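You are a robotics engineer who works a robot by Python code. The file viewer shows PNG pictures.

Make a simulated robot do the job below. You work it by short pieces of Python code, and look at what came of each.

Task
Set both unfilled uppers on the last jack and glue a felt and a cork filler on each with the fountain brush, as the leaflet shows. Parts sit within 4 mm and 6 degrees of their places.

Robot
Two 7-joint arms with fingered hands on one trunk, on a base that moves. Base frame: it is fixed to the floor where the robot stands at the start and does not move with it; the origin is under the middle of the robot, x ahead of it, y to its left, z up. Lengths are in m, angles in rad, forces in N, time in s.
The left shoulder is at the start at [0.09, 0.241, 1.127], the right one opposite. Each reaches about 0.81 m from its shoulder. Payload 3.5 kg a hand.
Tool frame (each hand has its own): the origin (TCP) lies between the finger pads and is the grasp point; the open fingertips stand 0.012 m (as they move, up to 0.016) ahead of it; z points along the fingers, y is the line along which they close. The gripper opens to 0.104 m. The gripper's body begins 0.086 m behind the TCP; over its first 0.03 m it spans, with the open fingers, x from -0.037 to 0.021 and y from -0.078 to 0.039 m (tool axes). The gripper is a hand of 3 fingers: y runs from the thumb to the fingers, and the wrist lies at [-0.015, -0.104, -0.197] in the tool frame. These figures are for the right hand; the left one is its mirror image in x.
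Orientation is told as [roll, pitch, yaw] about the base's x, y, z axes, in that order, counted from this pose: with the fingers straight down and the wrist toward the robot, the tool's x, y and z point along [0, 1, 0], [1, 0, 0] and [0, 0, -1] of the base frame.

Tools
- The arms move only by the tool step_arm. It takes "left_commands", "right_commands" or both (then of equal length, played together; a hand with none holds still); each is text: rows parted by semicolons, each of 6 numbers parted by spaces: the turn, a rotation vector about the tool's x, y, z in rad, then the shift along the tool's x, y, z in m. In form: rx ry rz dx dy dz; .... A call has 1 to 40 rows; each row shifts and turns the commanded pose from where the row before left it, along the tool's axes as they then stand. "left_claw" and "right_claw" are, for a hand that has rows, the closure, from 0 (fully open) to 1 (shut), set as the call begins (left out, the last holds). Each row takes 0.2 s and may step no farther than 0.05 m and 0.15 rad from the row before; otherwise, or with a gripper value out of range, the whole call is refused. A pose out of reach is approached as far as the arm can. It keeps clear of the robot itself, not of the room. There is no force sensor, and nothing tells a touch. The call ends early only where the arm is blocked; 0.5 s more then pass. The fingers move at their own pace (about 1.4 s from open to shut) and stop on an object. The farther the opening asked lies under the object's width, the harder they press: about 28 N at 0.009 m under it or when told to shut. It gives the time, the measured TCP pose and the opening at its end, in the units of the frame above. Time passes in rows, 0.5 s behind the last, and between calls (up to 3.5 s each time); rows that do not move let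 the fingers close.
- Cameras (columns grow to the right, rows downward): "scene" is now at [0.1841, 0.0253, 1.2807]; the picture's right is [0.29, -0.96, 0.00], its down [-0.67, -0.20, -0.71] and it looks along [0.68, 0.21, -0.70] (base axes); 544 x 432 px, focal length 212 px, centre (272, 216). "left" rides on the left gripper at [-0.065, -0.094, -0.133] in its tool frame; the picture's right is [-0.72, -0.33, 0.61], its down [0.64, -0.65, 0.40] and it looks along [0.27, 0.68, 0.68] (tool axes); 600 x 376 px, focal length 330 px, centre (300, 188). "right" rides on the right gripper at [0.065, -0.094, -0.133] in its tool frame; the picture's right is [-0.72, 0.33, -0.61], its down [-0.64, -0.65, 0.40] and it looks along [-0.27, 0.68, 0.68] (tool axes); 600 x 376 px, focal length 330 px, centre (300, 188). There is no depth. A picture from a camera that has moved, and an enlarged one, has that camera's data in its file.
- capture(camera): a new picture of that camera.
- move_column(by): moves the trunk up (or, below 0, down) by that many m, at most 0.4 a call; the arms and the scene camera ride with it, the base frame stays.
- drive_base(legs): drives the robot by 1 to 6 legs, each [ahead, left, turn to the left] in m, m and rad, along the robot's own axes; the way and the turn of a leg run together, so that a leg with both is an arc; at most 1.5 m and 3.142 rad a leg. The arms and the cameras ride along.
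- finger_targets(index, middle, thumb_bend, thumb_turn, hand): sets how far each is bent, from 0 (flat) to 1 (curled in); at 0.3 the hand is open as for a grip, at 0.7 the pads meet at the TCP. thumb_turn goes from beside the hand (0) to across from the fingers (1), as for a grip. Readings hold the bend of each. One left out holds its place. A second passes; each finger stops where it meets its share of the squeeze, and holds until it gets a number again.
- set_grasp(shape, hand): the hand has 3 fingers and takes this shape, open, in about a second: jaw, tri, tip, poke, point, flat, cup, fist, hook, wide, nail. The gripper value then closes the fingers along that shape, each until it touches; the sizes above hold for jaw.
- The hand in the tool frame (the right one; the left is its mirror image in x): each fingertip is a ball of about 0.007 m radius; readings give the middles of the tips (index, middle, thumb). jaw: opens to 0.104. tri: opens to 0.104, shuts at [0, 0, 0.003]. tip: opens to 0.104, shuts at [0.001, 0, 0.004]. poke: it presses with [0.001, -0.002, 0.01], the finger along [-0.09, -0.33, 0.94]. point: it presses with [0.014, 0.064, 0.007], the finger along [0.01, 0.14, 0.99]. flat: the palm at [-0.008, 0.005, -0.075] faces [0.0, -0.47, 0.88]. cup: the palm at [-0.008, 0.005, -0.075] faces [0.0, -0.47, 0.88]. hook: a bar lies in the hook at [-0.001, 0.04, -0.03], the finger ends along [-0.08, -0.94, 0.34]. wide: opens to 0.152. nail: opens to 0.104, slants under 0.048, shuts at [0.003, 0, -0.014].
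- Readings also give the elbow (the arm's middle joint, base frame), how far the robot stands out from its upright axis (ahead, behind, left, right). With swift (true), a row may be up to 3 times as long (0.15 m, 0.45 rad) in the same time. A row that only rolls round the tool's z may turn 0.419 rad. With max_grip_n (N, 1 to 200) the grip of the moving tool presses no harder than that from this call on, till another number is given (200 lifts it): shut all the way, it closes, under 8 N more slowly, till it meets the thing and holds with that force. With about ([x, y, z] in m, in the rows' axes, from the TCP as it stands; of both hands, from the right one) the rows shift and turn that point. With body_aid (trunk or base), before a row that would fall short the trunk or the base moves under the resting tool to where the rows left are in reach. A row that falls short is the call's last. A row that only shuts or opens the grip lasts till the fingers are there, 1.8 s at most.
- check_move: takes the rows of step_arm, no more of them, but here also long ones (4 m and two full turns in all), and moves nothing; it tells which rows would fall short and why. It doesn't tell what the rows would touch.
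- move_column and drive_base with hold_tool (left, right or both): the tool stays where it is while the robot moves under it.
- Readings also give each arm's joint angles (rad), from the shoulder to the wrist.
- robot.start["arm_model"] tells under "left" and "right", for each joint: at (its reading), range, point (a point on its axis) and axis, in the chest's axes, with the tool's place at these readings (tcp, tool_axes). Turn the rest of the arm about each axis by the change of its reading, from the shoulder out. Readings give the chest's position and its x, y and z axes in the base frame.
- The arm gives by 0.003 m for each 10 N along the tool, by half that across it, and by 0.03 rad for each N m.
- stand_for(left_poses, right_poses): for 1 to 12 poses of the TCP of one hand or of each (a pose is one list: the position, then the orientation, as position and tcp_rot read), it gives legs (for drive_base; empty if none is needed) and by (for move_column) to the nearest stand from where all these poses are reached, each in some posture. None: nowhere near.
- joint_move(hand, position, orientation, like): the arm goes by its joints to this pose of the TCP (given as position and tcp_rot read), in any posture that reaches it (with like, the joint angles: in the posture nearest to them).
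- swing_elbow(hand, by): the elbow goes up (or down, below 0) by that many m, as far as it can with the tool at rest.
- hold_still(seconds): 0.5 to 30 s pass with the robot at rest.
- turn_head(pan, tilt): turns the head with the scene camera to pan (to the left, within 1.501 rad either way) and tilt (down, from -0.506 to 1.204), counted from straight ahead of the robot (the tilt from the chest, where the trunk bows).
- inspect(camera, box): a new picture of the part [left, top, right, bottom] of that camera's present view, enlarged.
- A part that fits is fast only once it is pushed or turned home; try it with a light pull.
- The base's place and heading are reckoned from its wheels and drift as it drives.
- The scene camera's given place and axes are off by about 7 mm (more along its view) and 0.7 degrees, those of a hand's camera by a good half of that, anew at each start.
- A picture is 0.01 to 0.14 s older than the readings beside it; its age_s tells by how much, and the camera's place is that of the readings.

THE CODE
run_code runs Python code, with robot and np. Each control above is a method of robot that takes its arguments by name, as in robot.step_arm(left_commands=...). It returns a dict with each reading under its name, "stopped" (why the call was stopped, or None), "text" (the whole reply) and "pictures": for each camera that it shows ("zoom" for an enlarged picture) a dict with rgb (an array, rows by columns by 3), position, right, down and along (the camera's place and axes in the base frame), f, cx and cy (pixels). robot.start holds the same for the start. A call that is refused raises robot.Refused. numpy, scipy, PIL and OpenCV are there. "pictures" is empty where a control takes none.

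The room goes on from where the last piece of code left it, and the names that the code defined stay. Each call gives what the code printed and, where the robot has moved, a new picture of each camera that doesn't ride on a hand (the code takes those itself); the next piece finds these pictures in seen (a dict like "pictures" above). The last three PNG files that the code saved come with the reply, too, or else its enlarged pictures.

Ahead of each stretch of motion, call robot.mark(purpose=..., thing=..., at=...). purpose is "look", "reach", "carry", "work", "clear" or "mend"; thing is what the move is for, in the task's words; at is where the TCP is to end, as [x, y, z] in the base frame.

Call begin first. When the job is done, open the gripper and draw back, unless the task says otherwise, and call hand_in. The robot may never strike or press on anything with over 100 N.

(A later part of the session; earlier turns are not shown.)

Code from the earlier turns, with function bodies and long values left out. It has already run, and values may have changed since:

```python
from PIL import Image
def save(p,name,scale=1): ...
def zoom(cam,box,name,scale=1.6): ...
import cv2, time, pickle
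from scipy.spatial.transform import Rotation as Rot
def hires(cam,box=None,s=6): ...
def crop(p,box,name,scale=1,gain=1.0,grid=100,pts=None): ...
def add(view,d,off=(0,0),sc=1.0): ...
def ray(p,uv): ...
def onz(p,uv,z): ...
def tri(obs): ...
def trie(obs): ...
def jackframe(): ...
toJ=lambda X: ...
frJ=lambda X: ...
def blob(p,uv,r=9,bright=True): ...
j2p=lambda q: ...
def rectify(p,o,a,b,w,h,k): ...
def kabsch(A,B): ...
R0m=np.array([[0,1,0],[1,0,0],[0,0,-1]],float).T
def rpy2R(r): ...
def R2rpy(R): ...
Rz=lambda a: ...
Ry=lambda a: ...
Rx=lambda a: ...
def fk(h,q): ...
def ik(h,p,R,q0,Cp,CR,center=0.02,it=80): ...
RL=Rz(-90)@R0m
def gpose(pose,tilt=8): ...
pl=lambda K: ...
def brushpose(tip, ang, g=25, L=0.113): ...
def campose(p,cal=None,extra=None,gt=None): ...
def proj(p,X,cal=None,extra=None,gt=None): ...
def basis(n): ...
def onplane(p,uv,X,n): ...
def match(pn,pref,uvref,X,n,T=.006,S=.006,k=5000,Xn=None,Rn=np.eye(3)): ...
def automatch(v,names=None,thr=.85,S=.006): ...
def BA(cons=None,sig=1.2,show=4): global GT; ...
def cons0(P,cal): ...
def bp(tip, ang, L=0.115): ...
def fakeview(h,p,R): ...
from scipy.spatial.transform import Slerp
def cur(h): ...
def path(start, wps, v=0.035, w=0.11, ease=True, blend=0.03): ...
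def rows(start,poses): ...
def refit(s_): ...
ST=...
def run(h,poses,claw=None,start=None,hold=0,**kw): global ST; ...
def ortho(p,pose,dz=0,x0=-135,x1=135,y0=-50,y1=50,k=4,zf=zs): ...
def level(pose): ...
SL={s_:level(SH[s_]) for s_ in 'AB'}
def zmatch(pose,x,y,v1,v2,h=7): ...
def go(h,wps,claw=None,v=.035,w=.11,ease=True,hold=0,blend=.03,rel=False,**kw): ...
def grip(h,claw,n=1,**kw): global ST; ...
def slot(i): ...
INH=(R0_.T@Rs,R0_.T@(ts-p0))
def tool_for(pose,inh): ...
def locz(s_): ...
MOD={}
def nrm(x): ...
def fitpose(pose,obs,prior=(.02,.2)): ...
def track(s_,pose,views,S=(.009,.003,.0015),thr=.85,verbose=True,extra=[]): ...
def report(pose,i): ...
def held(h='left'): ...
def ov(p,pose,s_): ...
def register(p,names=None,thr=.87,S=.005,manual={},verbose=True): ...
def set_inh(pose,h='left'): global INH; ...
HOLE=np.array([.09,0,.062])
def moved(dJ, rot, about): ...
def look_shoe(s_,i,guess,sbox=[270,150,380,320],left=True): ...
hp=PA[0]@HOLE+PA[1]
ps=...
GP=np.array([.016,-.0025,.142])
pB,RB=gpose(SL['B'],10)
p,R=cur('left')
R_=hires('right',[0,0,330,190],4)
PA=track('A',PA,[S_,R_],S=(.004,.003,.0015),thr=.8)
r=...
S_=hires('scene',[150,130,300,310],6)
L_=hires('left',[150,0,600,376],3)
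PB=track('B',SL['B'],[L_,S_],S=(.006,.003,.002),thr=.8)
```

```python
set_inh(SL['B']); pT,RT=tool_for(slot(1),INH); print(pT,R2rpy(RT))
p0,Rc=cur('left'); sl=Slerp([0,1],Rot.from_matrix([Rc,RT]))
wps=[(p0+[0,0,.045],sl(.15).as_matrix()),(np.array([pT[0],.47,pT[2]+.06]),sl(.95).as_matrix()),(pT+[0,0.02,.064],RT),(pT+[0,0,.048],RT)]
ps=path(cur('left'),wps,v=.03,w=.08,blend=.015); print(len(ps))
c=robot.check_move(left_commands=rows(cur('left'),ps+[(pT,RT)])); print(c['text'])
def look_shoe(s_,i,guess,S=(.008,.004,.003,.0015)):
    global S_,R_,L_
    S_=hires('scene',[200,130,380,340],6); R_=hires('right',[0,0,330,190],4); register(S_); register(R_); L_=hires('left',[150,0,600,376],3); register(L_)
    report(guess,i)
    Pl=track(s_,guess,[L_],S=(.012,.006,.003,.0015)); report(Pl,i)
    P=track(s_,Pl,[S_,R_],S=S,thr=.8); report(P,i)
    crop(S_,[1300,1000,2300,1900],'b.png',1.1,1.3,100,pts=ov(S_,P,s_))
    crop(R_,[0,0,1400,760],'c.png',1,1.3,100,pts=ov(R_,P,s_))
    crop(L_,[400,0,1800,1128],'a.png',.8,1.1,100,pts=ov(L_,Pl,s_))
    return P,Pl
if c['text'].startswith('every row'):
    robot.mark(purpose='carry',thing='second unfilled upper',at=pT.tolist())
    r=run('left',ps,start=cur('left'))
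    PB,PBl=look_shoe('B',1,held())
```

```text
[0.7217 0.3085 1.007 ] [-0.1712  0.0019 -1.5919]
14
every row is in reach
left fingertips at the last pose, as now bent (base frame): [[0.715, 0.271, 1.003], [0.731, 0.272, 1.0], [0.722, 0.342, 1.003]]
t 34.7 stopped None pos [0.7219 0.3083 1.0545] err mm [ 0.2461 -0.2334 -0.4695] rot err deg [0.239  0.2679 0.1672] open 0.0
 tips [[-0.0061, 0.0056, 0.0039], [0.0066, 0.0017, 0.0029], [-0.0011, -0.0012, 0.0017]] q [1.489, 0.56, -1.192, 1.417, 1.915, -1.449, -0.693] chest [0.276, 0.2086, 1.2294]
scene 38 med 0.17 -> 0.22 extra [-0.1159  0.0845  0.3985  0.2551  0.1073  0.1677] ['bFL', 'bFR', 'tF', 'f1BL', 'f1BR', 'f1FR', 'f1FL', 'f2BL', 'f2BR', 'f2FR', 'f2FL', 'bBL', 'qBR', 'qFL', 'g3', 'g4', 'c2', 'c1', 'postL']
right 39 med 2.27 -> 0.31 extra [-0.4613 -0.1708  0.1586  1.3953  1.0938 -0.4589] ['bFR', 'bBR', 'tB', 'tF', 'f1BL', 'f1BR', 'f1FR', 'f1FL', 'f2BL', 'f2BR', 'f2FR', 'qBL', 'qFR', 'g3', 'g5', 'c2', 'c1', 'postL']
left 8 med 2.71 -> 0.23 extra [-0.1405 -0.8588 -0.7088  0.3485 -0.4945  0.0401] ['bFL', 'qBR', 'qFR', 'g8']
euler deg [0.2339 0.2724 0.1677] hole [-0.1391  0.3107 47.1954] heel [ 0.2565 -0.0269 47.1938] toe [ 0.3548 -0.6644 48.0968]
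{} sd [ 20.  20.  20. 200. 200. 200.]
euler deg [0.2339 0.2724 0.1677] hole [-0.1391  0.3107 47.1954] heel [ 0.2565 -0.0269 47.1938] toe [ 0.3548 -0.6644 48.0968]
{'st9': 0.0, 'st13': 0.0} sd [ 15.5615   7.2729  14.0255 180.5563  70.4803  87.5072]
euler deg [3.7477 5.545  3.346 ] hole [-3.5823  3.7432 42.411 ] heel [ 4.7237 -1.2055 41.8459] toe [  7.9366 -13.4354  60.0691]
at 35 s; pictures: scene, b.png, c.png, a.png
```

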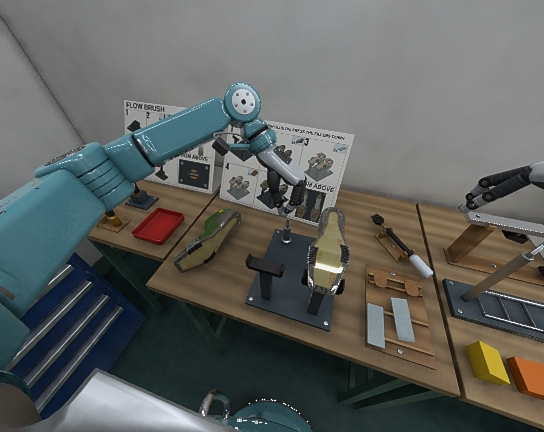

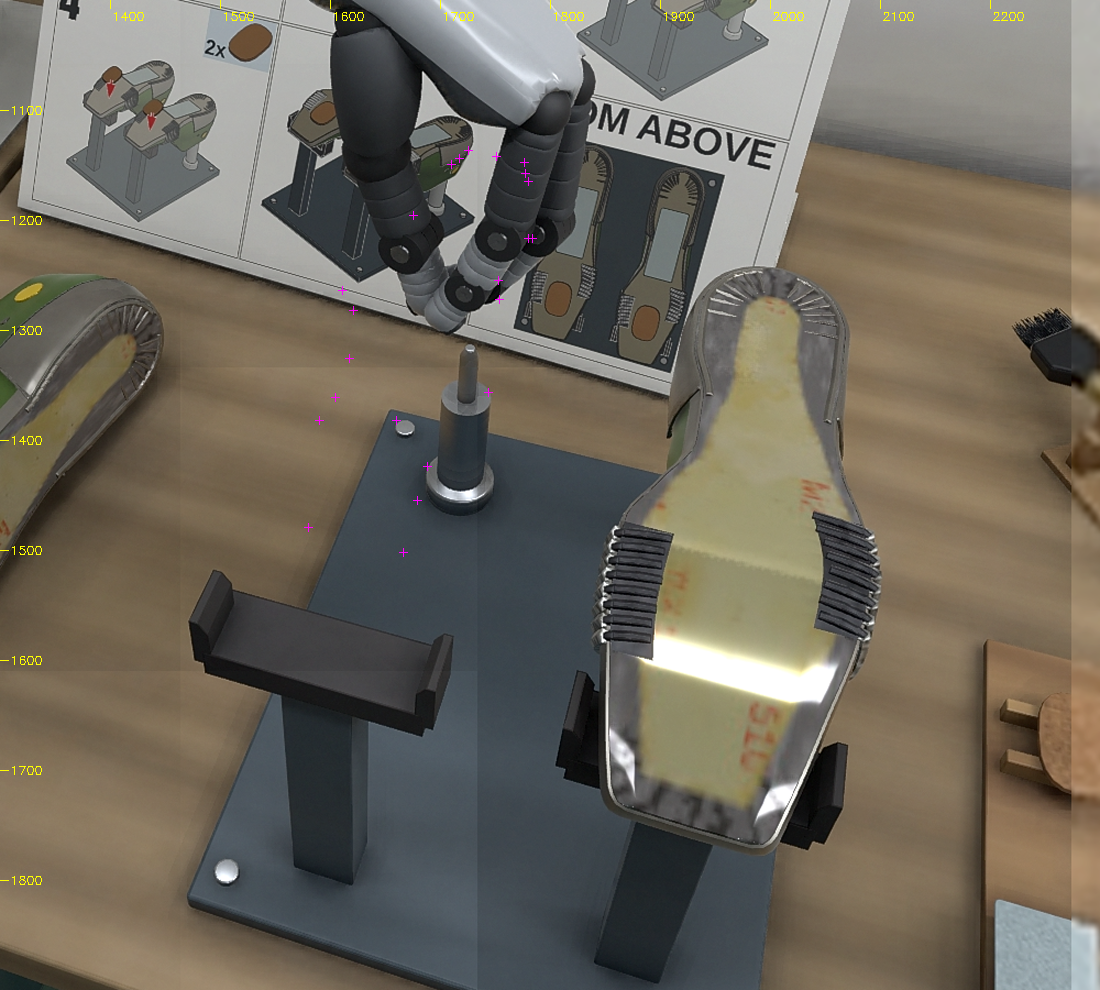

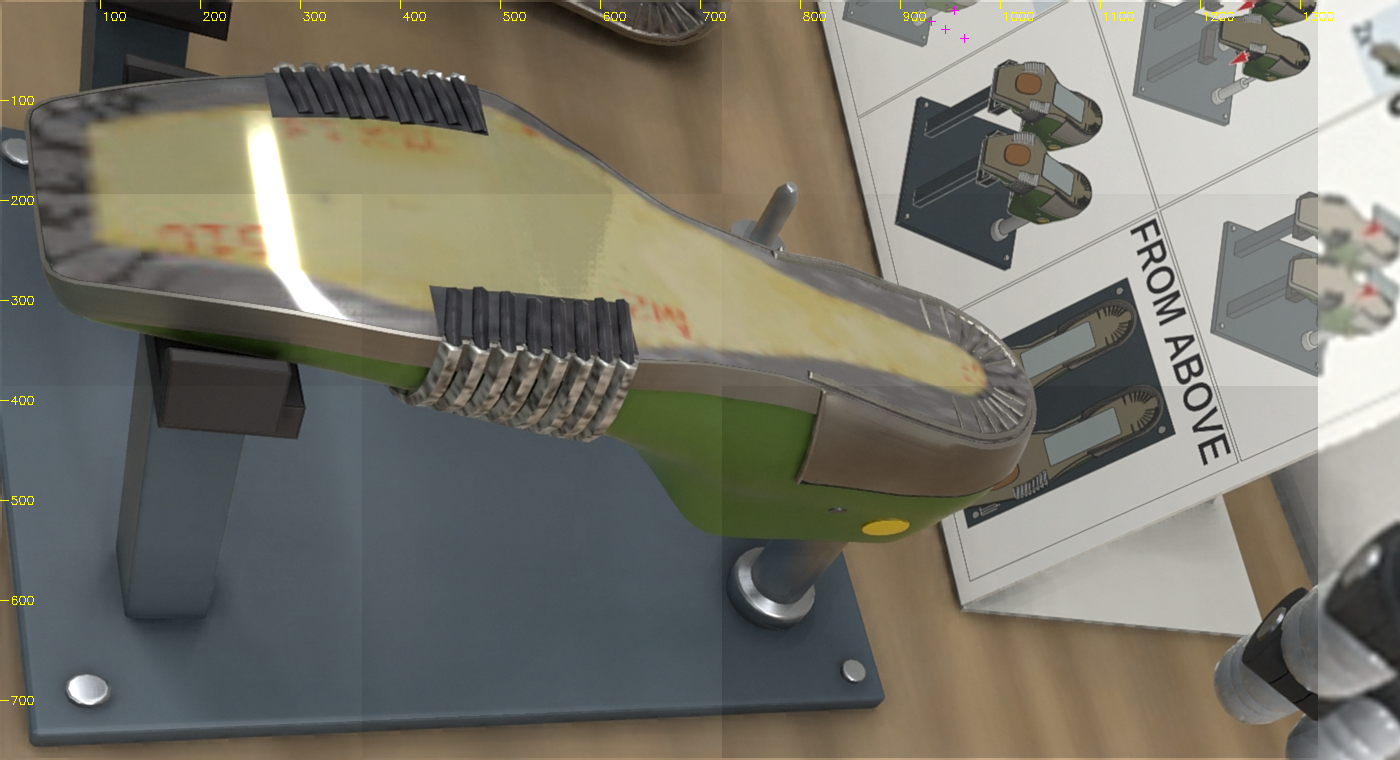

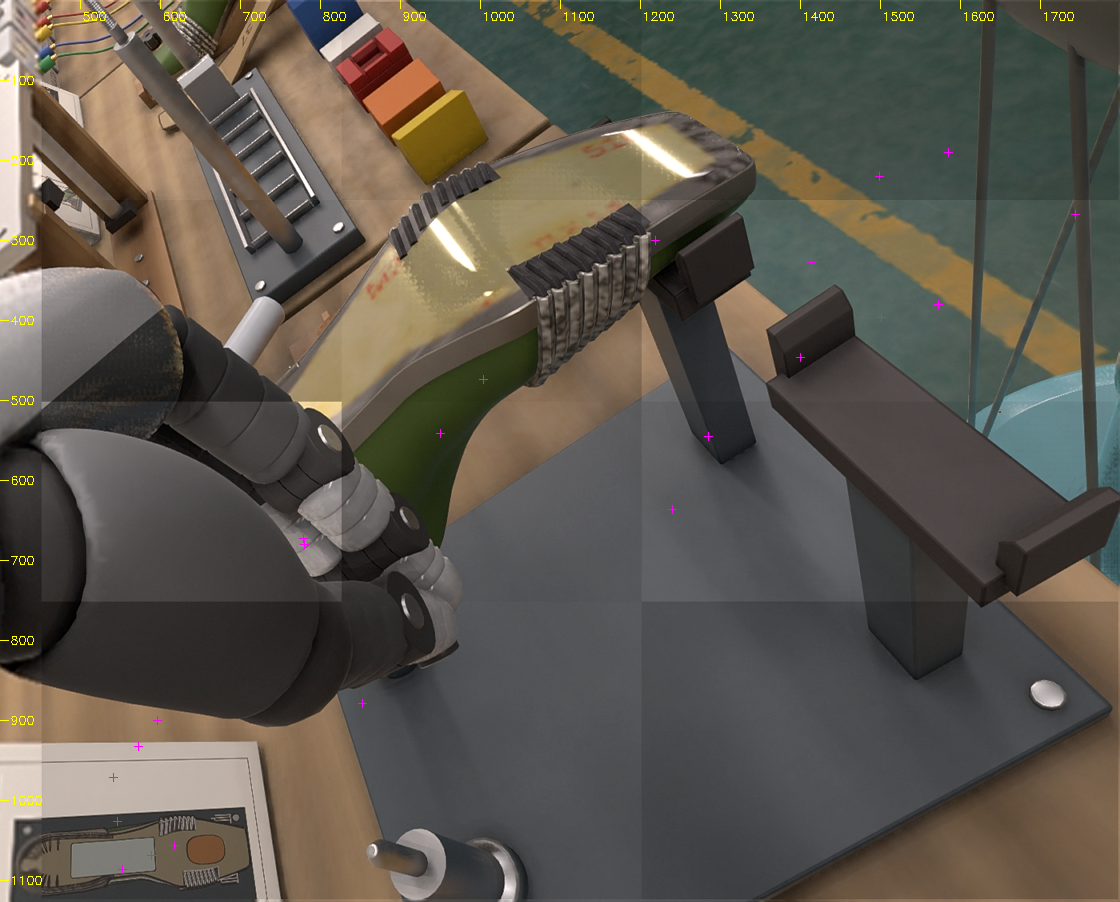

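```python
SF=hires('scene',[120,170,290,300],6); SF['extra']=S_['extra']
crop(SF,[950,1180,1550,1720],'a.png',2,1.4,50)
crop(SF,[300,900,1750,1800],'b.png',.9,1.4,100)
crop(R_,[400,0,900,150],'c.png',2.4,1.3,50)
```

```text
at 35 s; pictures: a.png, b.png, c.png
```

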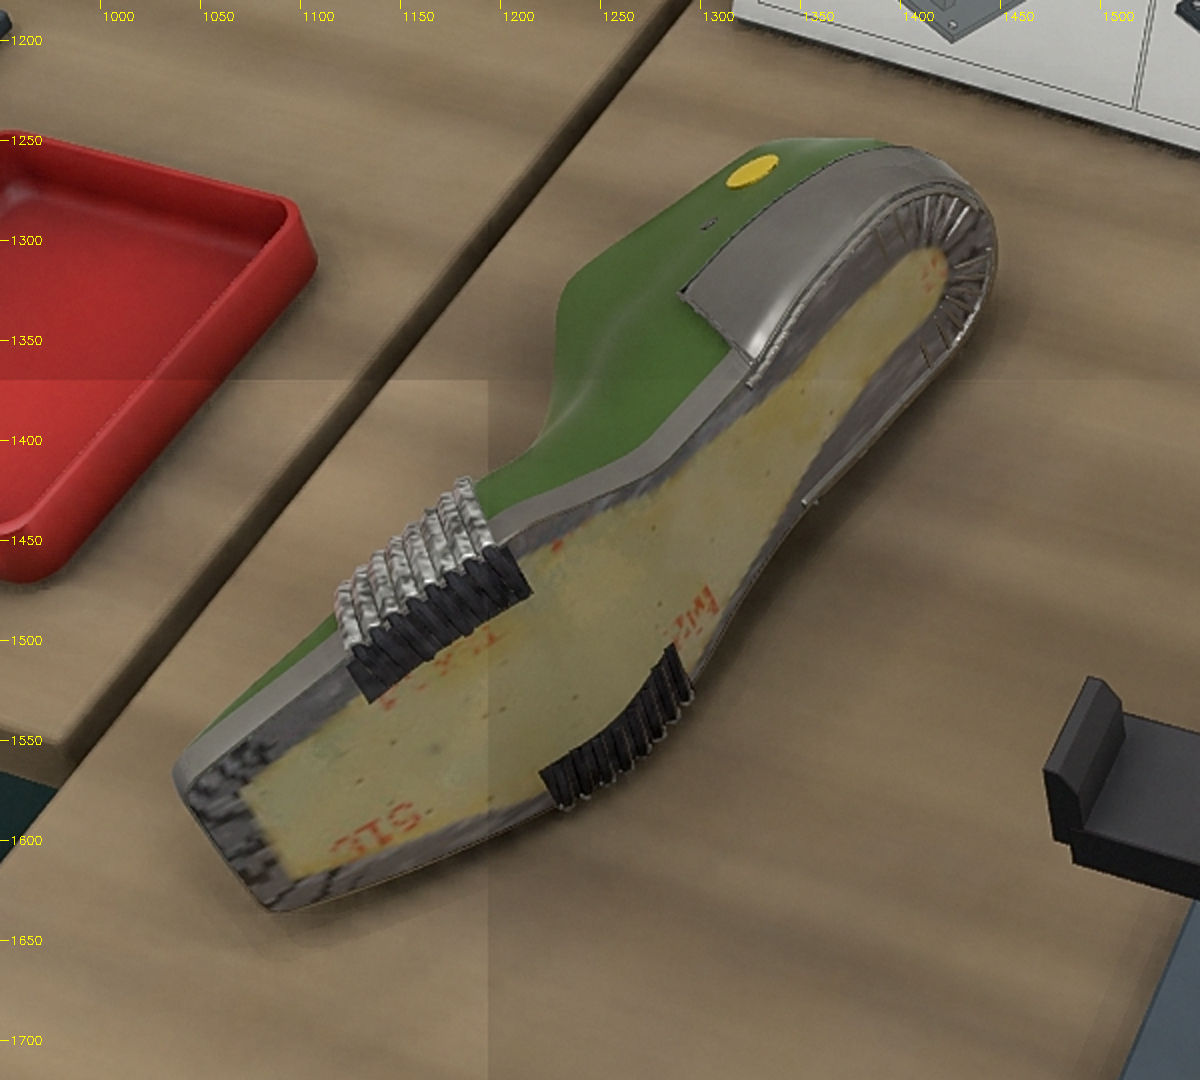

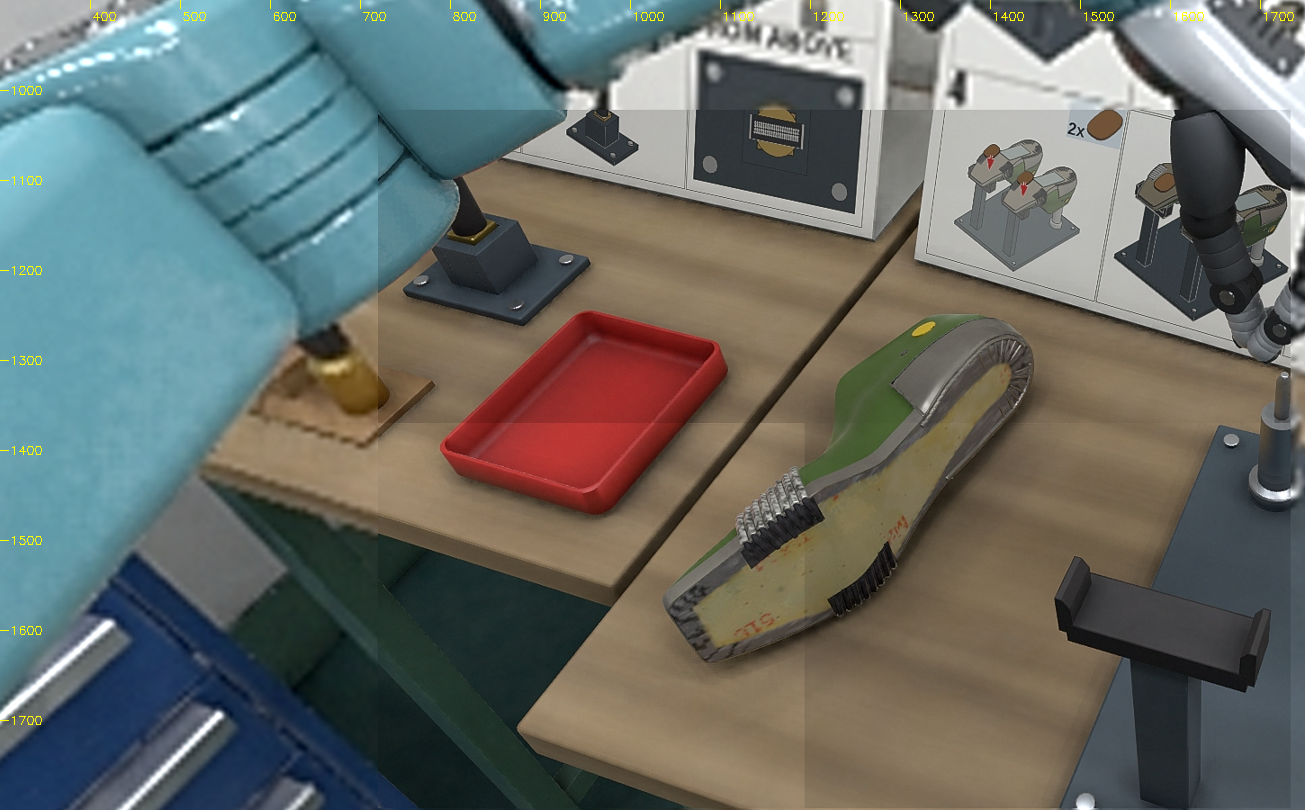

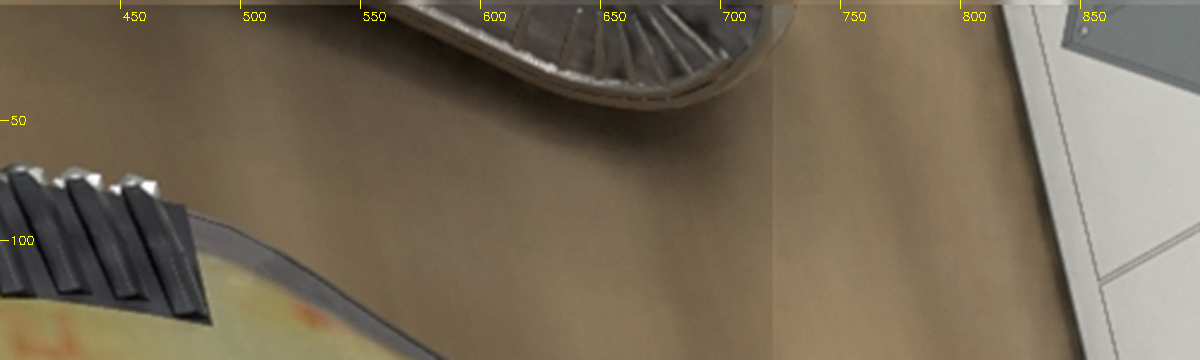

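```python
man=dict(lT1=(533,593),lT2=(370,703),rT1=(673,645),rT2=(539,772),dot=(435,748),wL=(748,386),wR=(805,503))
ob=[(SF,MOD['B'][k],np.array([950+u/2,1180+v/2])) for k,(u,v) in man.items()]
Rg=Rx(75); guess=(Rg,np.array([.72,.52,.885])-Rg@np.array([0,0,.165]))
PF,e,sd=fitpose(guess,ob,prior=(.2,2)); print(e)
PF=track('B',PF,[SF,R_],S=(.003,.0015),thr=.8)
print(np.degrees(Rot.from_matrix(PF[0]).as_euler('xyz')),PF[1]); print(PF[0])
W=lambda P,*a:P[0]@np.array(a)/1000+P[1]
for nme,a in dict(coneF=(40,0,62),coneFR=(40,-12,62),coneB=(112,0,62),coneBR=(112,-12,62),heelR=(90,-32,130),heelL=(90,32,130),ballR=(-45,-40,160),toe=(-127,0,155),soleL=(30,19,160),soleR=(30,-23,160),grip=(30,-2,140)).items(): print(nme,W(PF,*a))
crop(SF,[950,1180,1550,1720],'a.png',2,1.4,50,pts=ov(SF,PF,'B')+[proj(SF,W(PF,*a)) for a in[(40,0,62),(112,0,62),(90,0,62),(40,12,62),(112,12,62)]])
print([onz(SF,np.array(q)/.9+[300,900],z) for q,z in[((725,365),.87),((600,490),.87),((442,445),.87),((588,313),.87),((518,730),.85),((918,200),.85),((915,258),.85)]])
```

```text
[0.1482 1.0239 0.9537 0.1474 0.6566 1.0446 1.7654]
{'srT1': 1.3, 'srT2': 0.7, 'slT1': 0.8, 'slT2': 0.7, 'sdot': 1.3, 'st0': 2.6, 'st1': 1.8, 'st2': 1.2, 'st3': 0.1, 'st4': 2.0, 'st5': 2.1, 'st6': 1.0, 'st8': 0.9, 'st9': 1.3, 'st10': 1.3, 'st13': 0.6, 'st14': 1.1} sd [ 1.087   1.015   1.7486 11.5707  6.722   5.053 ]
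[ 73.6089  -1.3787 -23.0099] [0.7771 0.6485 0.8435]
[[ 0.9202  0.0891 -0.3813]
 [-0.3908  0.2688 -0.8804]
 [ 0.0241  0.9591  0.2821]]
coneF [0.7903 0.5783 0.862 ]
coneFR [0.7892 0.5751 0.8505]
coneB [0.8565 0.5502 0.8637]
coneBR [0.8555 0.547  0.8522]
heelR [0.8075 0.4903 0.8517]
heelL [0.8132 0.5075 0.9131]
ballR [0.6712 0.5145 0.8492]
toe [0.6012 0.5617 0.8842]
soleL [0.7454 0.5011 0.9076]
soleR [0.7417 0.4898 0.8673]
grip [0.7512 0.513  0.8818]
[array([0.7836, 0.6642, 0.87  ]), array([0.6754, 0.675 , 0.87  ]), array([0.677 , 0.7855, 0.87  ]), array([0.7996, 0.7782, 0.87  ]), array([0.5461, 0.6336, 0.85  ]), array([0.9985, 0.6413, 0.85  ]), array([0.9349, 0.6119, 0.85  ])]
at 35 s; pictures: a.png
```

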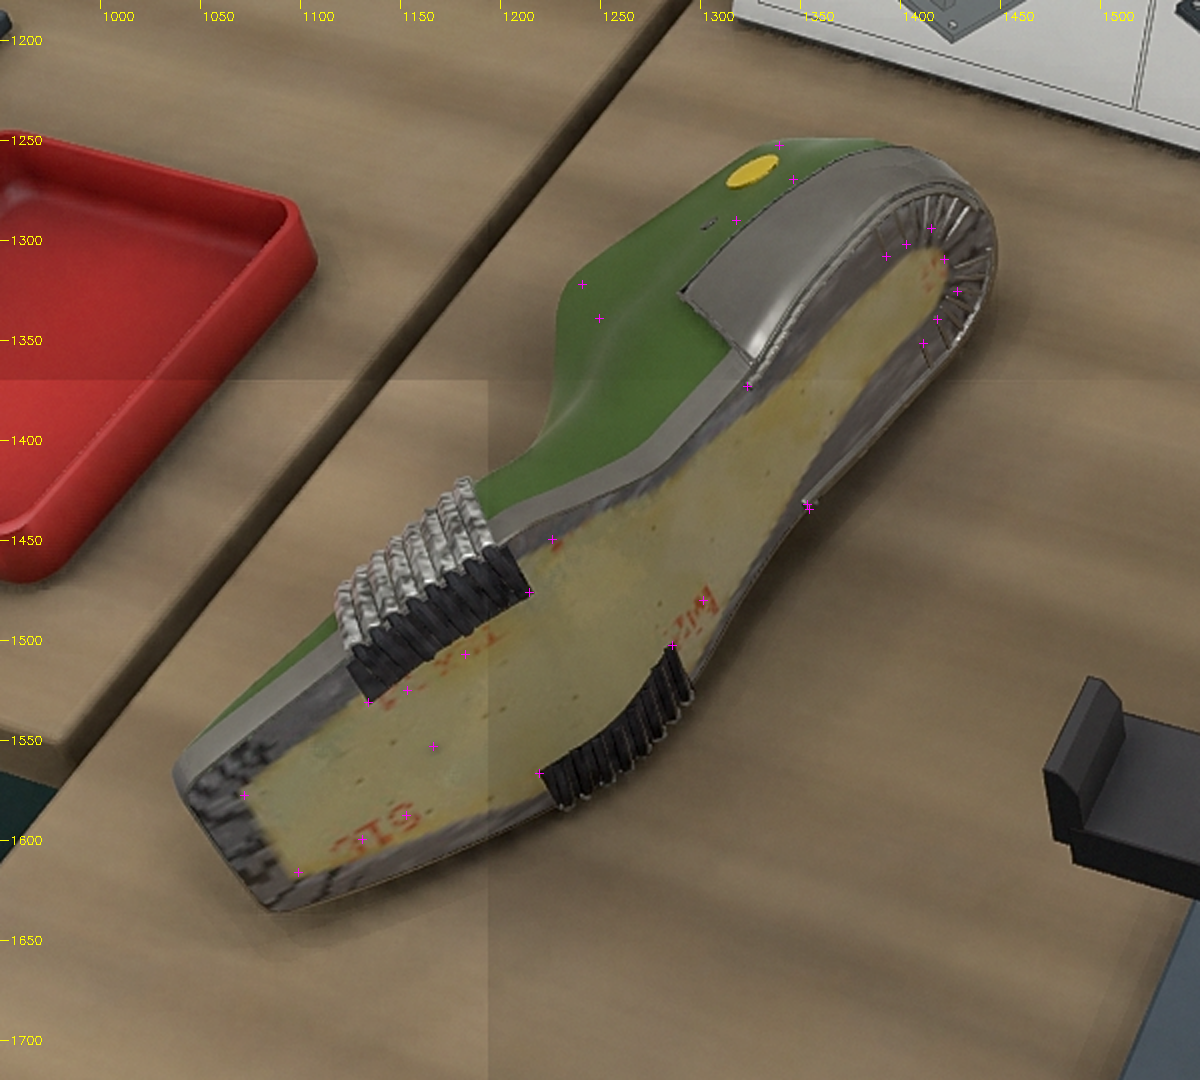

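```python
Cp=np.array(ST['chest position']); CR=np.array(ST['chest axes']).T
def sidegrip(phi,psi,sgn,c=(25,0,128),chi=0):
    u=np.array([np.sin(np.radians(phi)),0,np.cos(np.radians(phi))]); y=sgn*u; z=np.array([0,-1.,0])
    z=Rot.from_rotvec(u*np.radians(psi)).apply(z); Rg=np.array([np.cross(y,z),y,z]).T
    return np.array(c)/1000,Rx(chi)@Rg
def wpose(P,g): return P[0]@g[0]+P[1],P[0]@g[1]
for sgn in(-1,1):
  for psi in(0,15,30):
    g=sidegrip(30,psi,sgn); q=np.array(ST['left_joint angles']); p0,Rc=cur('left')
    a=wpose(PF,g); b=wpose(slot(1),g)
    mid=(np.array([.74,.45,1.1]),Rz(0 if sgn<0 else -90)@R0m)
    print(sgn,psi,'z in shoe',g[1][:,2])
    for nme,(p,R) in dict(mid=mid,hover=(a[0]+[0,0,.1],a[1]),pick=a,lift=(a[0]+[0,0,.12],Slerp([0,1],Rot.from_matrix([a[1],b[1]]))(.5).as_matrix()),over=(b[0]+[0,0,.05],b[1]),place=b,out=(b[0]+[0,.08,0],b[1])).items():
        q,e,m=ik('left',p,R,q,Cp,CR); _,_,pts,_=fk('left',q)
        print('  ',nme,round(e*1000),round(m,2),q.round(2),'elbow',(Cp+CR@pts[3]).round(2),'wrist',(Cp+CR@pts[5]).round(2))
```

```text
-1 0 z in shoe [ 0. -1.  0.]
   mid 0 0.45 [ 1.78  1.02 -1.45  2.07  1.16 -1.41  1.06] elbow [0.48 0.69 1.25] wrist [0.64 0.47 1.3 ]
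   hover 0 0.28 [ 1.81  0.73 -1.87  1.45  1.5  -1.73  2.34] elbow [0.54 0.63 1.25] wrist [0.77 0.48 1.2 ]
   pick 0 0.36 [ 1.49  0.7  -1.7   1.35  1.29 -1.65  2.34] elbow [0.54 0.62 1.18] wrist [0.77 0.48 1.1 ]
   lift 0 0.28 [ 1.65  0.84 -1.62  1.07  1.93 -1.73  1.98] elbow [0.52 0.65 1.22] wrist [0.8  0.62 1.2 ]
   over 0 0.53 [ 1.21  0.71 -1.08  1.36  2.2  -1.48  2.35] elbow [0.52 0.63 1.13] wrist [0.77 0.51 1.14]
   place 0 0.53 [ 1.1   0.67 -1.04  1.29  2.12 -1.48  2.26] elbow [0.51 0.62 1.1 ] wrist [0.77 0.51 1.09]
   out 0 0.39 [ 1.11  0.78 -1.02  1.18  2.18 -1.61  2.12] elbow [0.5  0.64 1.11] wrist [0.77 0.59 1.09]
-1 15 z in shoe [ 0.2241 -0.9659 -0.1294]
   mid 0 0.45 [ 1.78  1.02 -1.45  2.07  1.16 -1.41  1.06] elbow [0.48 0.69 1.25] wrist [0.64 0.47 1.3 ]
   hover 0 0.29 [ 1.7   0.86 -1.7   1.72  1.26 -1.72  2.62] elbow [0.51 0.66 1.23] wrist [0.72 0.47 1.19]
   pick 0 0.3 [ 1.24  0.81 -1.38  1.62  0.94 -1.7   2.56] elbow [0.51 0.65 1.13] wrist [0.72 0.47 1.09]
   lift 0 0.46 [ 1.62  1.01 -1.54  1.42  1.8  -1.54  2.31] elbow [0.48 0.69 1.22] wrist [0.75 0.6  1.21]
   over 0 0.38 [ 1.37  0.88 -1.33  1.64  2.19 -1.15  2.62] elbow [0.5  0.66 1.17] wrist [0.73 0.5  1.17]
   place 0 0.45 [ 1.21  0.84 -1.26  1.59  2.1  -1.14  2.55] elbow [0.5  0.66 1.13] wrist [0.73 0.5  1.12]
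   out 0 0.59 [ 1.1   0.95 -1.09  1.5   2.13 -1.32  2.41] elbow [0.47 0.68 1.13] wrist [0.73 0.58 1.12]
-1 30 z in shoe [ 0.433 -0.866 -0.25 ]
   mid 0 0.45 [ 1.78  1.02 -1.45  2.07  1.16 -1.41  1.06] elbow [0.48 0.69 1.25] wrist [0.64 0.47 1.3 ]
   hover 0 0.16 [ 1.32  0.92 -1.29  1.94  0.88 -1.85  2.77] elbow [0.49 0.67 1.16] wrist [0.67 0.46 1.18]
   pick 0 0.14 [ 0.44  0.14 -0.09  1.82 -0.32 -1.87  1.81] elbow [0.42 0.49 0.95] wrist [0.67 0.46 1.08]
   lift 0 0.35 [ 1.39  1.11 -1.23  1.7   1.52 -1.5   2.65] elbow [0.45 0.71 1.19] wrist [0.7  0.58 1.21]
   over 0 0.08 [ 1.78  0.93 -1.83  1.86  2.16 -0.8   2.92] elbow [0.5  0.67 1.24] wrist [0.69 0.47 1.19]
   place 0 0.12 [ 1.62  0.92 -1.79  1.82  2.08 -0.75  2.88] elbow [0.5  0.67 1.21] wrist [0.69 0.47 1.14]
   out 0 0.29 [ 1.38  1.09 -1.46  1.76  2.08 -0.99  2.71] elbow [0.45 0.7  1.18] wrist [0.69 0.55 1.14]
1 0 z in shoe [ 0. -1.  0.]
   mid 0 0.48 [ 1.57  0.87 -1.17  1.43  2.   -1.53 -0.97] elbow [0.51 0.66 1.22] wrist [0.76 0.55 1.3 ]
   hover 0 0.4 [ 1.13  0.84 -0.8   1.02  2.   -1.6  -1.34] elbow [0.49 0.66 1.13] wrist [0.77 0.68 1.14]
   pick 0 0.43 [ 1.    0.69 -0.71  0.77  1.86 -1.58 -1.58] elbow [0.5  0.63 1.09] wrist [0.77 0.68 1.04]
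   lift 0 0.09 [ 1.05  0.6  -0.22  0.43  2.01 -1.92 -1.4 ] elbow [0.52 0.61 1.1 ] wrist [0.75 0.75 1.04]
   over 0 0.44 [ 0.43  0.04  0.15  1.34  2.11 -1.37 -0.97] elbow [0.42 0.47 0.95] wrist [0.69 0.51 0.94]
   place 0 0.44 [ 0.45  0.03  0.16  1.12  2.11 -1.48 -1.13] elbow [0.42 0.46 0.95] wrist [0.69 0.51 0.89]
   out 0 0.37 [ 0.51  0.14  0.29  1.    2.13 -1.64 -1.08] elbow [0.44 0.5  0.96] wrist [0.69 0.59 0.89]
1 15 z in shoe [ 0.2241 -0.9659 -0.1294]
   mid 0 0.48 [ 1.57  0.87 -1.17  1.43  2.   -1.53 -0.97] elbow [0.51 0.66 1.22] wrist [0.76 0.55 1.3 ]
   hover 0 0.62 [ 0.85  0.94 -0.51  1.37  1.89 -1.39 -1.33] elbow [0.44 0.68 1.1 ] wrist [0.72 0.67 1.14]
   pick 0 0.65 [ 0.7   0.79 -0.44  1.19  1.77 -1.36 -1.55] elbow [0.44 0.66 1.06] wrist [0.72 0.67 1.04]
   lift 0 0.4 [ 0.67  0.66  0.02  1.04  2.03 -1.61 -1.27] elbow [0.45 0.63 1.04] wrist [0.71 0.74 1.05]
   over 0 0.47 [ 0.27  0.07  0.11  1.63  1.99 -1.09 -0.97] elbow [0.37 0.47 0.94] wrist [0.65 0.51 0.97]
   place 0 0.44 [ 0.27  0.04  0.14  1.46  2.03 -1.19 -1.13] elbow [0.37 0.47 0.93] wrist [0.65 0.51 0.92]
   out 0 0.52 [ 0.32  0.12  0.32  1.36  2.05 -1.38 -1.07] elbow [0.39 0.49 0.94] wrist [0.65 0.59 0.92]
1 30 z in shoe [ 0.433 -0.866 -0.25 ]
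   mid 0 0.48 [ 1.57  0.87 -1.17  1.43  2.   -1.53 -0.97] elbow [0.51 0.66 1.22] wrist [0.76 0.55 1.3 ]
   hover 0 0.81 [ 0.54  0.96 -0.23  1.62  1.76 -1.19 -1.38] elbow [0.4  0.69 1.08] wrist [0.67 0.67 1.13]
   pick 0 0.82 [ 0.42  0.77 -0.16  1.45  1.65 -1.19 -1.62] elbow [0.39 0.66 1.03] wrist [0.67 0.67 1.03]
   lift 0 0.61 [ 0.43  0.61  0.23  1.39  1.9  -1.4  -1.27] elbow [0.4  0.63 1.  ] wrist [0.66 0.72 1.06]
   over 0 0.54 [ 0.14  0.14  0.03  1.88  1.85 -0.78 -0.94] elbow [0.33 0.49 0.93] wrist [0.61 0.49 0.99]
   place 0 0.47 [ 0.12  0.07  0.07  1.72  1.93 -0.88 -1.15] elbow [0.33 0.47 0.93] wrist [0.61 0.49 0.94]
   out 0 0.51 [ 0.16  0.11  0.3   1.65  1.95 -1.1  -1.09] elbow [0.34 0.49 0.93] wrist [0.61 0.57 0.94]
at 35 s; pictures: none, as the robot has not moved
```

```python
robot.mark(purpose='mend',thing='second unfilled upper, fallen on its side',at=[0.755,0.52,0.88])
r=go('left',[(np.array([.745,.45,1.075]),RL),(np.array([.76,.53,1.06]),RL)],claw=0.05,v=.04)
LF=hires('left',[250,130,600,376],4); register(LF)
PF2=track('B',PF,[SF,LF],S=(.004,.002),thr=.8); print(np.degrees(Rot.from_matrix(PF2[0]).as_euler('xyz')),W(PF2,30,0,140),W(PF,30,0,140))
crop(LF,[1000,500,2400,1504],'a.png',.9,1.2,100,pts=ov(LF,PF2,'B'))
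def sideview(p,P,y=0,k=4):
    im=rectify(p,W(P,-135,y,185),P[0][:,0],-P[0][:,2],.27,.14,k*1000); im=np.clip(255*(im/255*1.3)**.8,0,255).astype(np.uint8).copy()
    for x in range(-120,131,20): cv2.line(im,((x+135)*k,0),((x+135)*k,12),(255,255,0),1); cv2.putText(im,str(x),((x+135)*k-12,26),0,.45,(255,255,0),1)
    for z in range(60,181,20): cv2.line(im,(0,(185-z)*k),(12,(185-z)*k),(255,255,0),1); cv2.putText(im,str(z),(14,(185-z)*k+5),0,.45,(255,255,0),1)
    for x in range(-120,131,20):
        for z in range(60,181,20): cv2.circle(im,((x+135)*k,(185-z)*k),1,(255,0,255),-1)
    return im
Image.fromarray(sideview(LF,PF2)).save('b.png')
print(PF2[0].T@(campose(LF)[0]-PF2[1]))
```

```text
t 36.6 stopped None pos [0.7621 0.5307 1.059 ] err mm [ 2.1  0.7 -1. ] rot err deg [-0.2863  0.0583 -0.4129] open 0.0963
 tips [[-0.0057, 0.0562, 0.0041], [0.0102, 0.0565, 0.0042], [0.0004, -0.0573, 0.0019]] q [1.491, 0.888, -1.112, 1.162, 1.967, -1.628, -1.262] chest [0.2762, 0.2096, 1.2278]
left 11 med 3.34 -> 0.64 extra [-0.0665 -0.5847 -1.1173  1.8371  1.4961  0.7159] ['bFL', 'bBR', 'f1BR', 'bBL', 'qFL', 'g4', 'g7']
{'srT1': 1.6, 'srT2': 0.5, 'slT1': 0.8, 'slT2': 0.2, 'sdot': 1.0, 'st0': 2.6, 'st1': 2.2, 'st2': 1.0, 'st3': 0.3, 'st4': 2.5, 'st5': 2.6, 'st6': 1.7, 'st7': 3.6, 'st8': 1.9, 'st9': 0.2, 'st10': 0.3, 'st11': 2.0, 'st13': 1.4, 'st14': 1.7} sd [ 1.1115  1.0325  1.7983 11.5826  6.9213  5.1495]
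[ 73.8011  -1.2892 -23.1038] [0.7518 0.5139 0.8827] [0.7514 0.5136 0.8837]
[-0.0556  0.3207  0.1506]
at 37 s; pictures: scene, a.png, b.png
```

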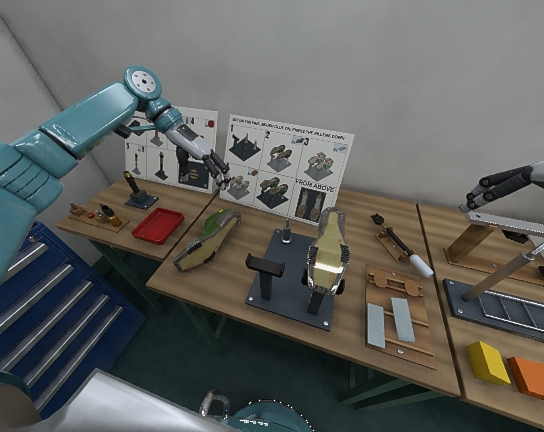

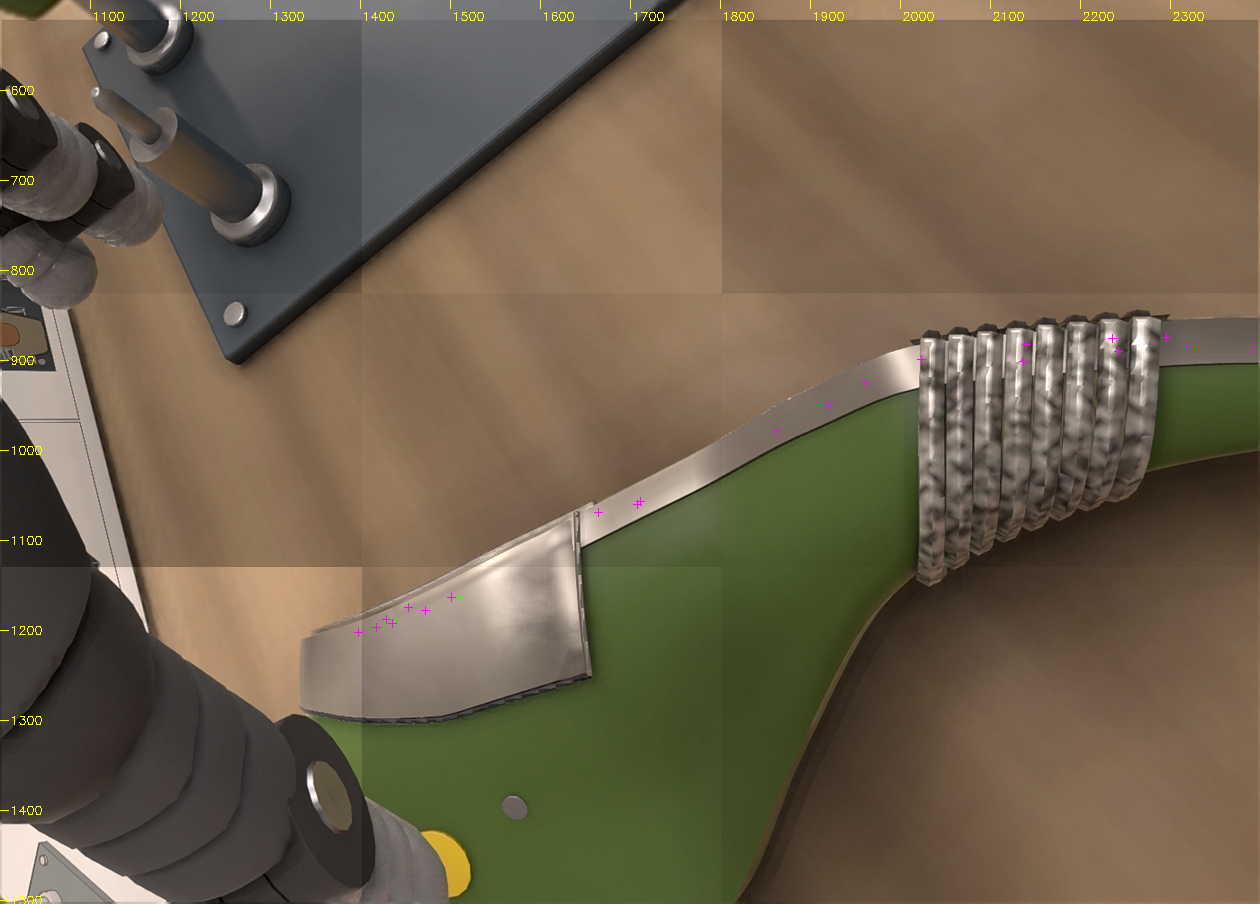

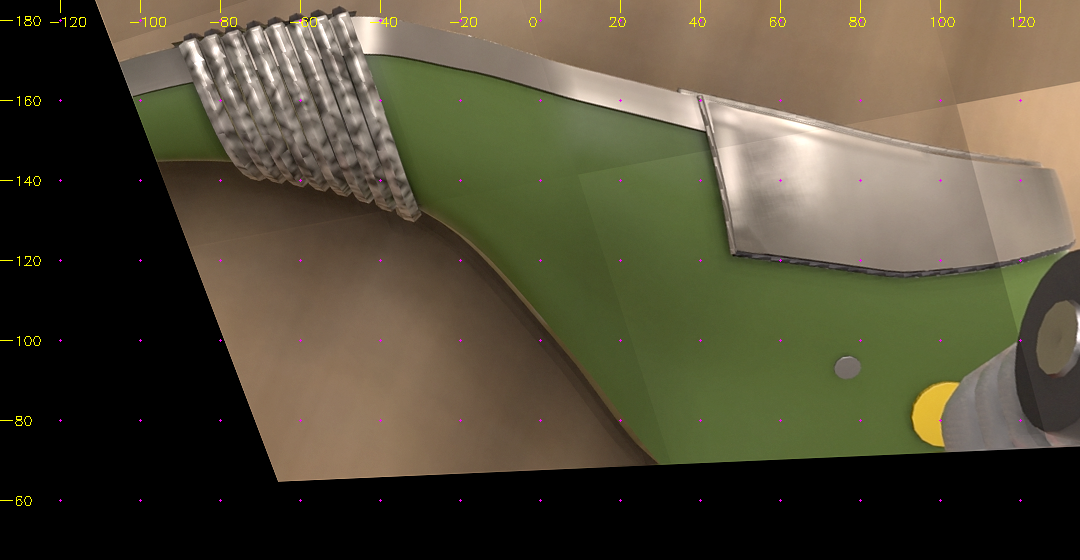

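```python
ex=[(LF,MOD['B'][k],np.array([1000+u/.9,500+v/.9])) for k,(u,v) in dict(wL=(597,505),lT1=(911,343),lT2=(1168,317)).items()]
PF3=track('B',PF2,[SF],S=(.003,.002),thr=.8,extra=ex); print(np.degrees(Rot.from_matrix(PF3[0]).as_euler('xyz')),W(PF3,30,0,140))
for nme,a in dict(coneFR=(36,-12,62),coneBR=(112,-12,62),heelR=(90,-32,130),ballR=(-45,-40,160),crest=(2,0,102),sole=(36,0,159)).items(): print(nme,W(PF3,*a))
crop(LF,[1000,500,2400,1504],'a.png',.9,1.2,100,pts=ov(LF,PF3,'B'))
Image.fromarray(sideview(LF,PF3)).save('b.png')
```

```text
{'srT1': 1.8, 'srT2': 1.0, 'slT1': 0.6, 'slT2': 0.8, 'sdot': 1.1, 'st0': 3.0, 'st1': 1.5, 'st2': 1.5, 'st3': 0.7, 'st4': 2.6, 'st5': 1.8, 'st6': 1.4, 'st8': 2.1, 'st9': 0.7, 'st10': 0.2, 'st11': 2.3, 'st13': 0.9, 'st14': 1.8} sd [ 0.1939  0.1862  0.3139 10.9755  4.8455  2.2999]
[ 73.254   -0.7388 -22.6417] [0.7499 0.5125 0.8851]
coneFR [0.7832 0.5758 0.8513]
coneBR [0.8534 0.5465 0.8522]
heelR [0.8058 0.4896 0.8524]
ballR [0.6692 0.5129 0.8516]
crest [0.7382 0.5568 0.8738]
sole [0.7483 0.4934 0.8907]
at 37 s; pictures: a.png, b.png
```

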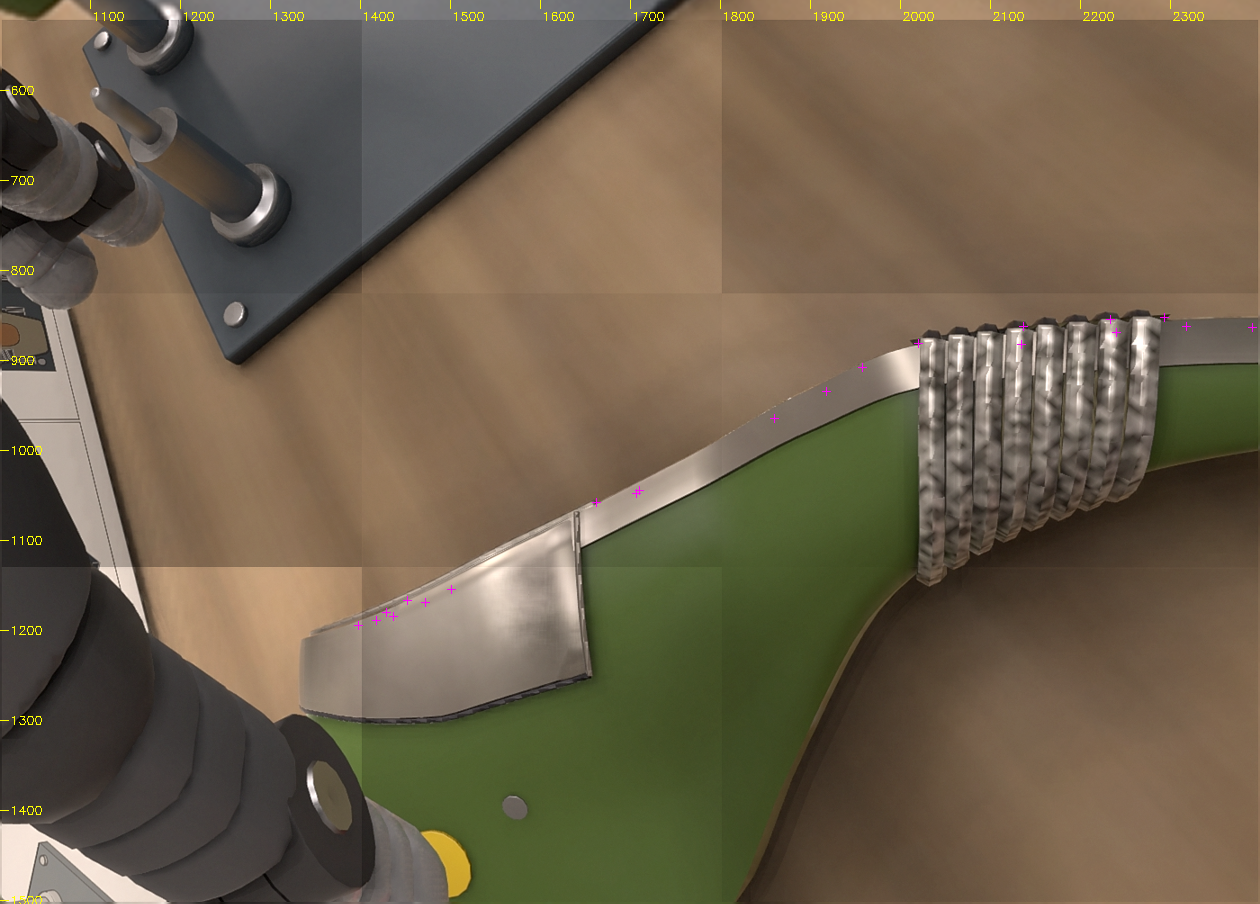

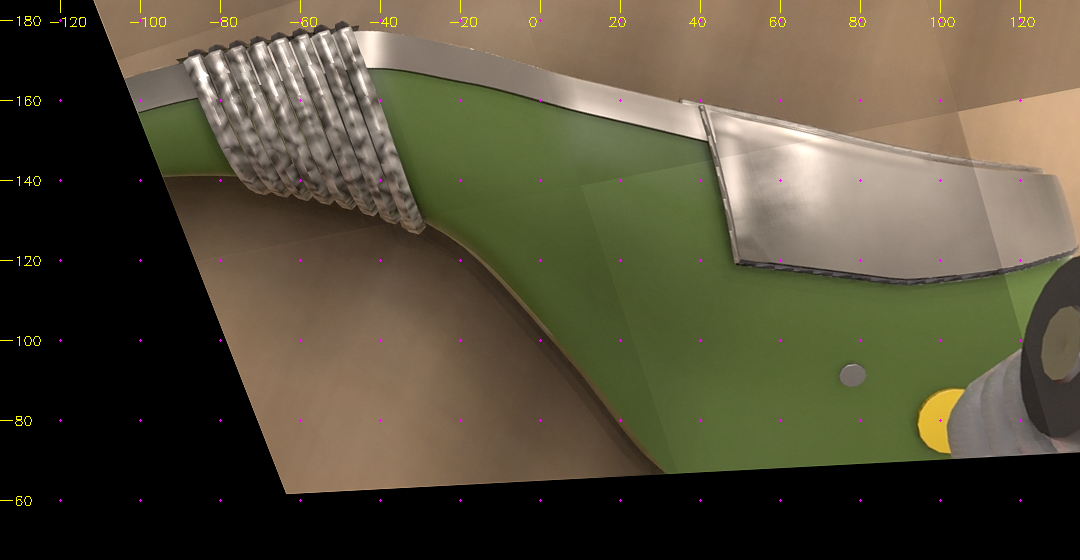

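```python
GS=sidegrip(32,4,-1,c=(19,0,130)); pG,RG=wpose(PF3,GS); print(pG,R2rpy(RG))
p0,Rc=cur('left'); hov=pG-0.06*RG[:,2]
wps=[(np.array([.755,.53,1.04]),Rz(-10)@R0m),(np.array([.752,.54,1.0]),Slerp([0,1],Rot.from_matrix([Rz(-10)@R0m,RG]))(.75).as_matrix()),(hov,RG)]
ps=path(cur('left'),wps,v=.035,w=.135); print(len(ps))
pT,RT=wpose(slot(1),GS)
rest=[(pG,RG),(pG+[0,0,.1],Slerp([0,1],Rot.from_matrix([RG,RT]))(.5).as_matrix()),(pT+[0,.1,.06],RT),(pT+[0,0,.06],RT),(pT,RT),(pT+[0,.08,0],RT)]
c=robot.check_move(left_commands=rows(cur('left'),ps+rest)); print(c['text'])
if c['text'].startswith('every row'):
    robot.mark(purpose='mend',thing='second unfilled upper, fallen on its side',at=pG.tolist())
    r=run('left',ps,start=cur('left'))
    LG=hires('left',[150,0,600,376],3); SG=hires('scene',[150,130,300,300],6); register(SG)
    P_=track('B',PF3,[LG],S=(.005,.002),thr=.8); print((W(P_,19,0,130)-pG)*1000)
    crop(LG,[400,0,1800,1128],'a.png',.8,1.2,100,pts=ov(LG,PF3,'B')); crop(SG,[900,900,1800,1750],'b.png',1.2,1.3,100,pts=ov(SG,PF3,'B'))
```

```text
[0.7434 0.5256 0.8821] [0.0771 0.2539 1.751 ]
26
every row is in reach
left fingertips at the last pose, as now bent (base frame): [[0.698, 0.386, 0.943], [0.683, 0.385, 0.952], [0.752, 0.386, 1.042]]
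t 42.3 stopped None pos [0.7455 0.541  0.9404] err mm [ 0.2006 -0.1755  0.3812] rot err deg [ 0.3101 -0.4591  0.244 ] open 0.0963
 tips [[-0.0057, 0.0562, 0.0041], [0.0106, 0.0567, 0.0046], [0.0004, -0.0573, 0.0019]] q [1.438, 0.803, -1.426, 1.508, 1.192, -1.869, 2.393] chest [0.2763, 0.2096, 1.2273]
scene 60 med 0.33 -> 0.22 extra [-0.2188 -0.1224  0.3347 -0.0694  0.258  -0.0851] ['bFL', 'bFR', 'tF', 'f1BL', 'f1BR', 'f1FR', 'f1FL', 'f2BL', 'f2BR', 'f2FR', 'f2FL', 'bBL', 'qBL', 'qBR', 'qFL', 'gTL', 'g1', 'g2', 'g3', 'g4', 'g5', 'g7', 'c2', 'c1', 'postL']
{'llT1': 0.0} sd [ 14.041    9.4932  14.5836 195.3004 197.5902 181.1957]
[-1.5466  0.7688  1.4766]
at 42 s; pictures: scene, a.png, b.png
```

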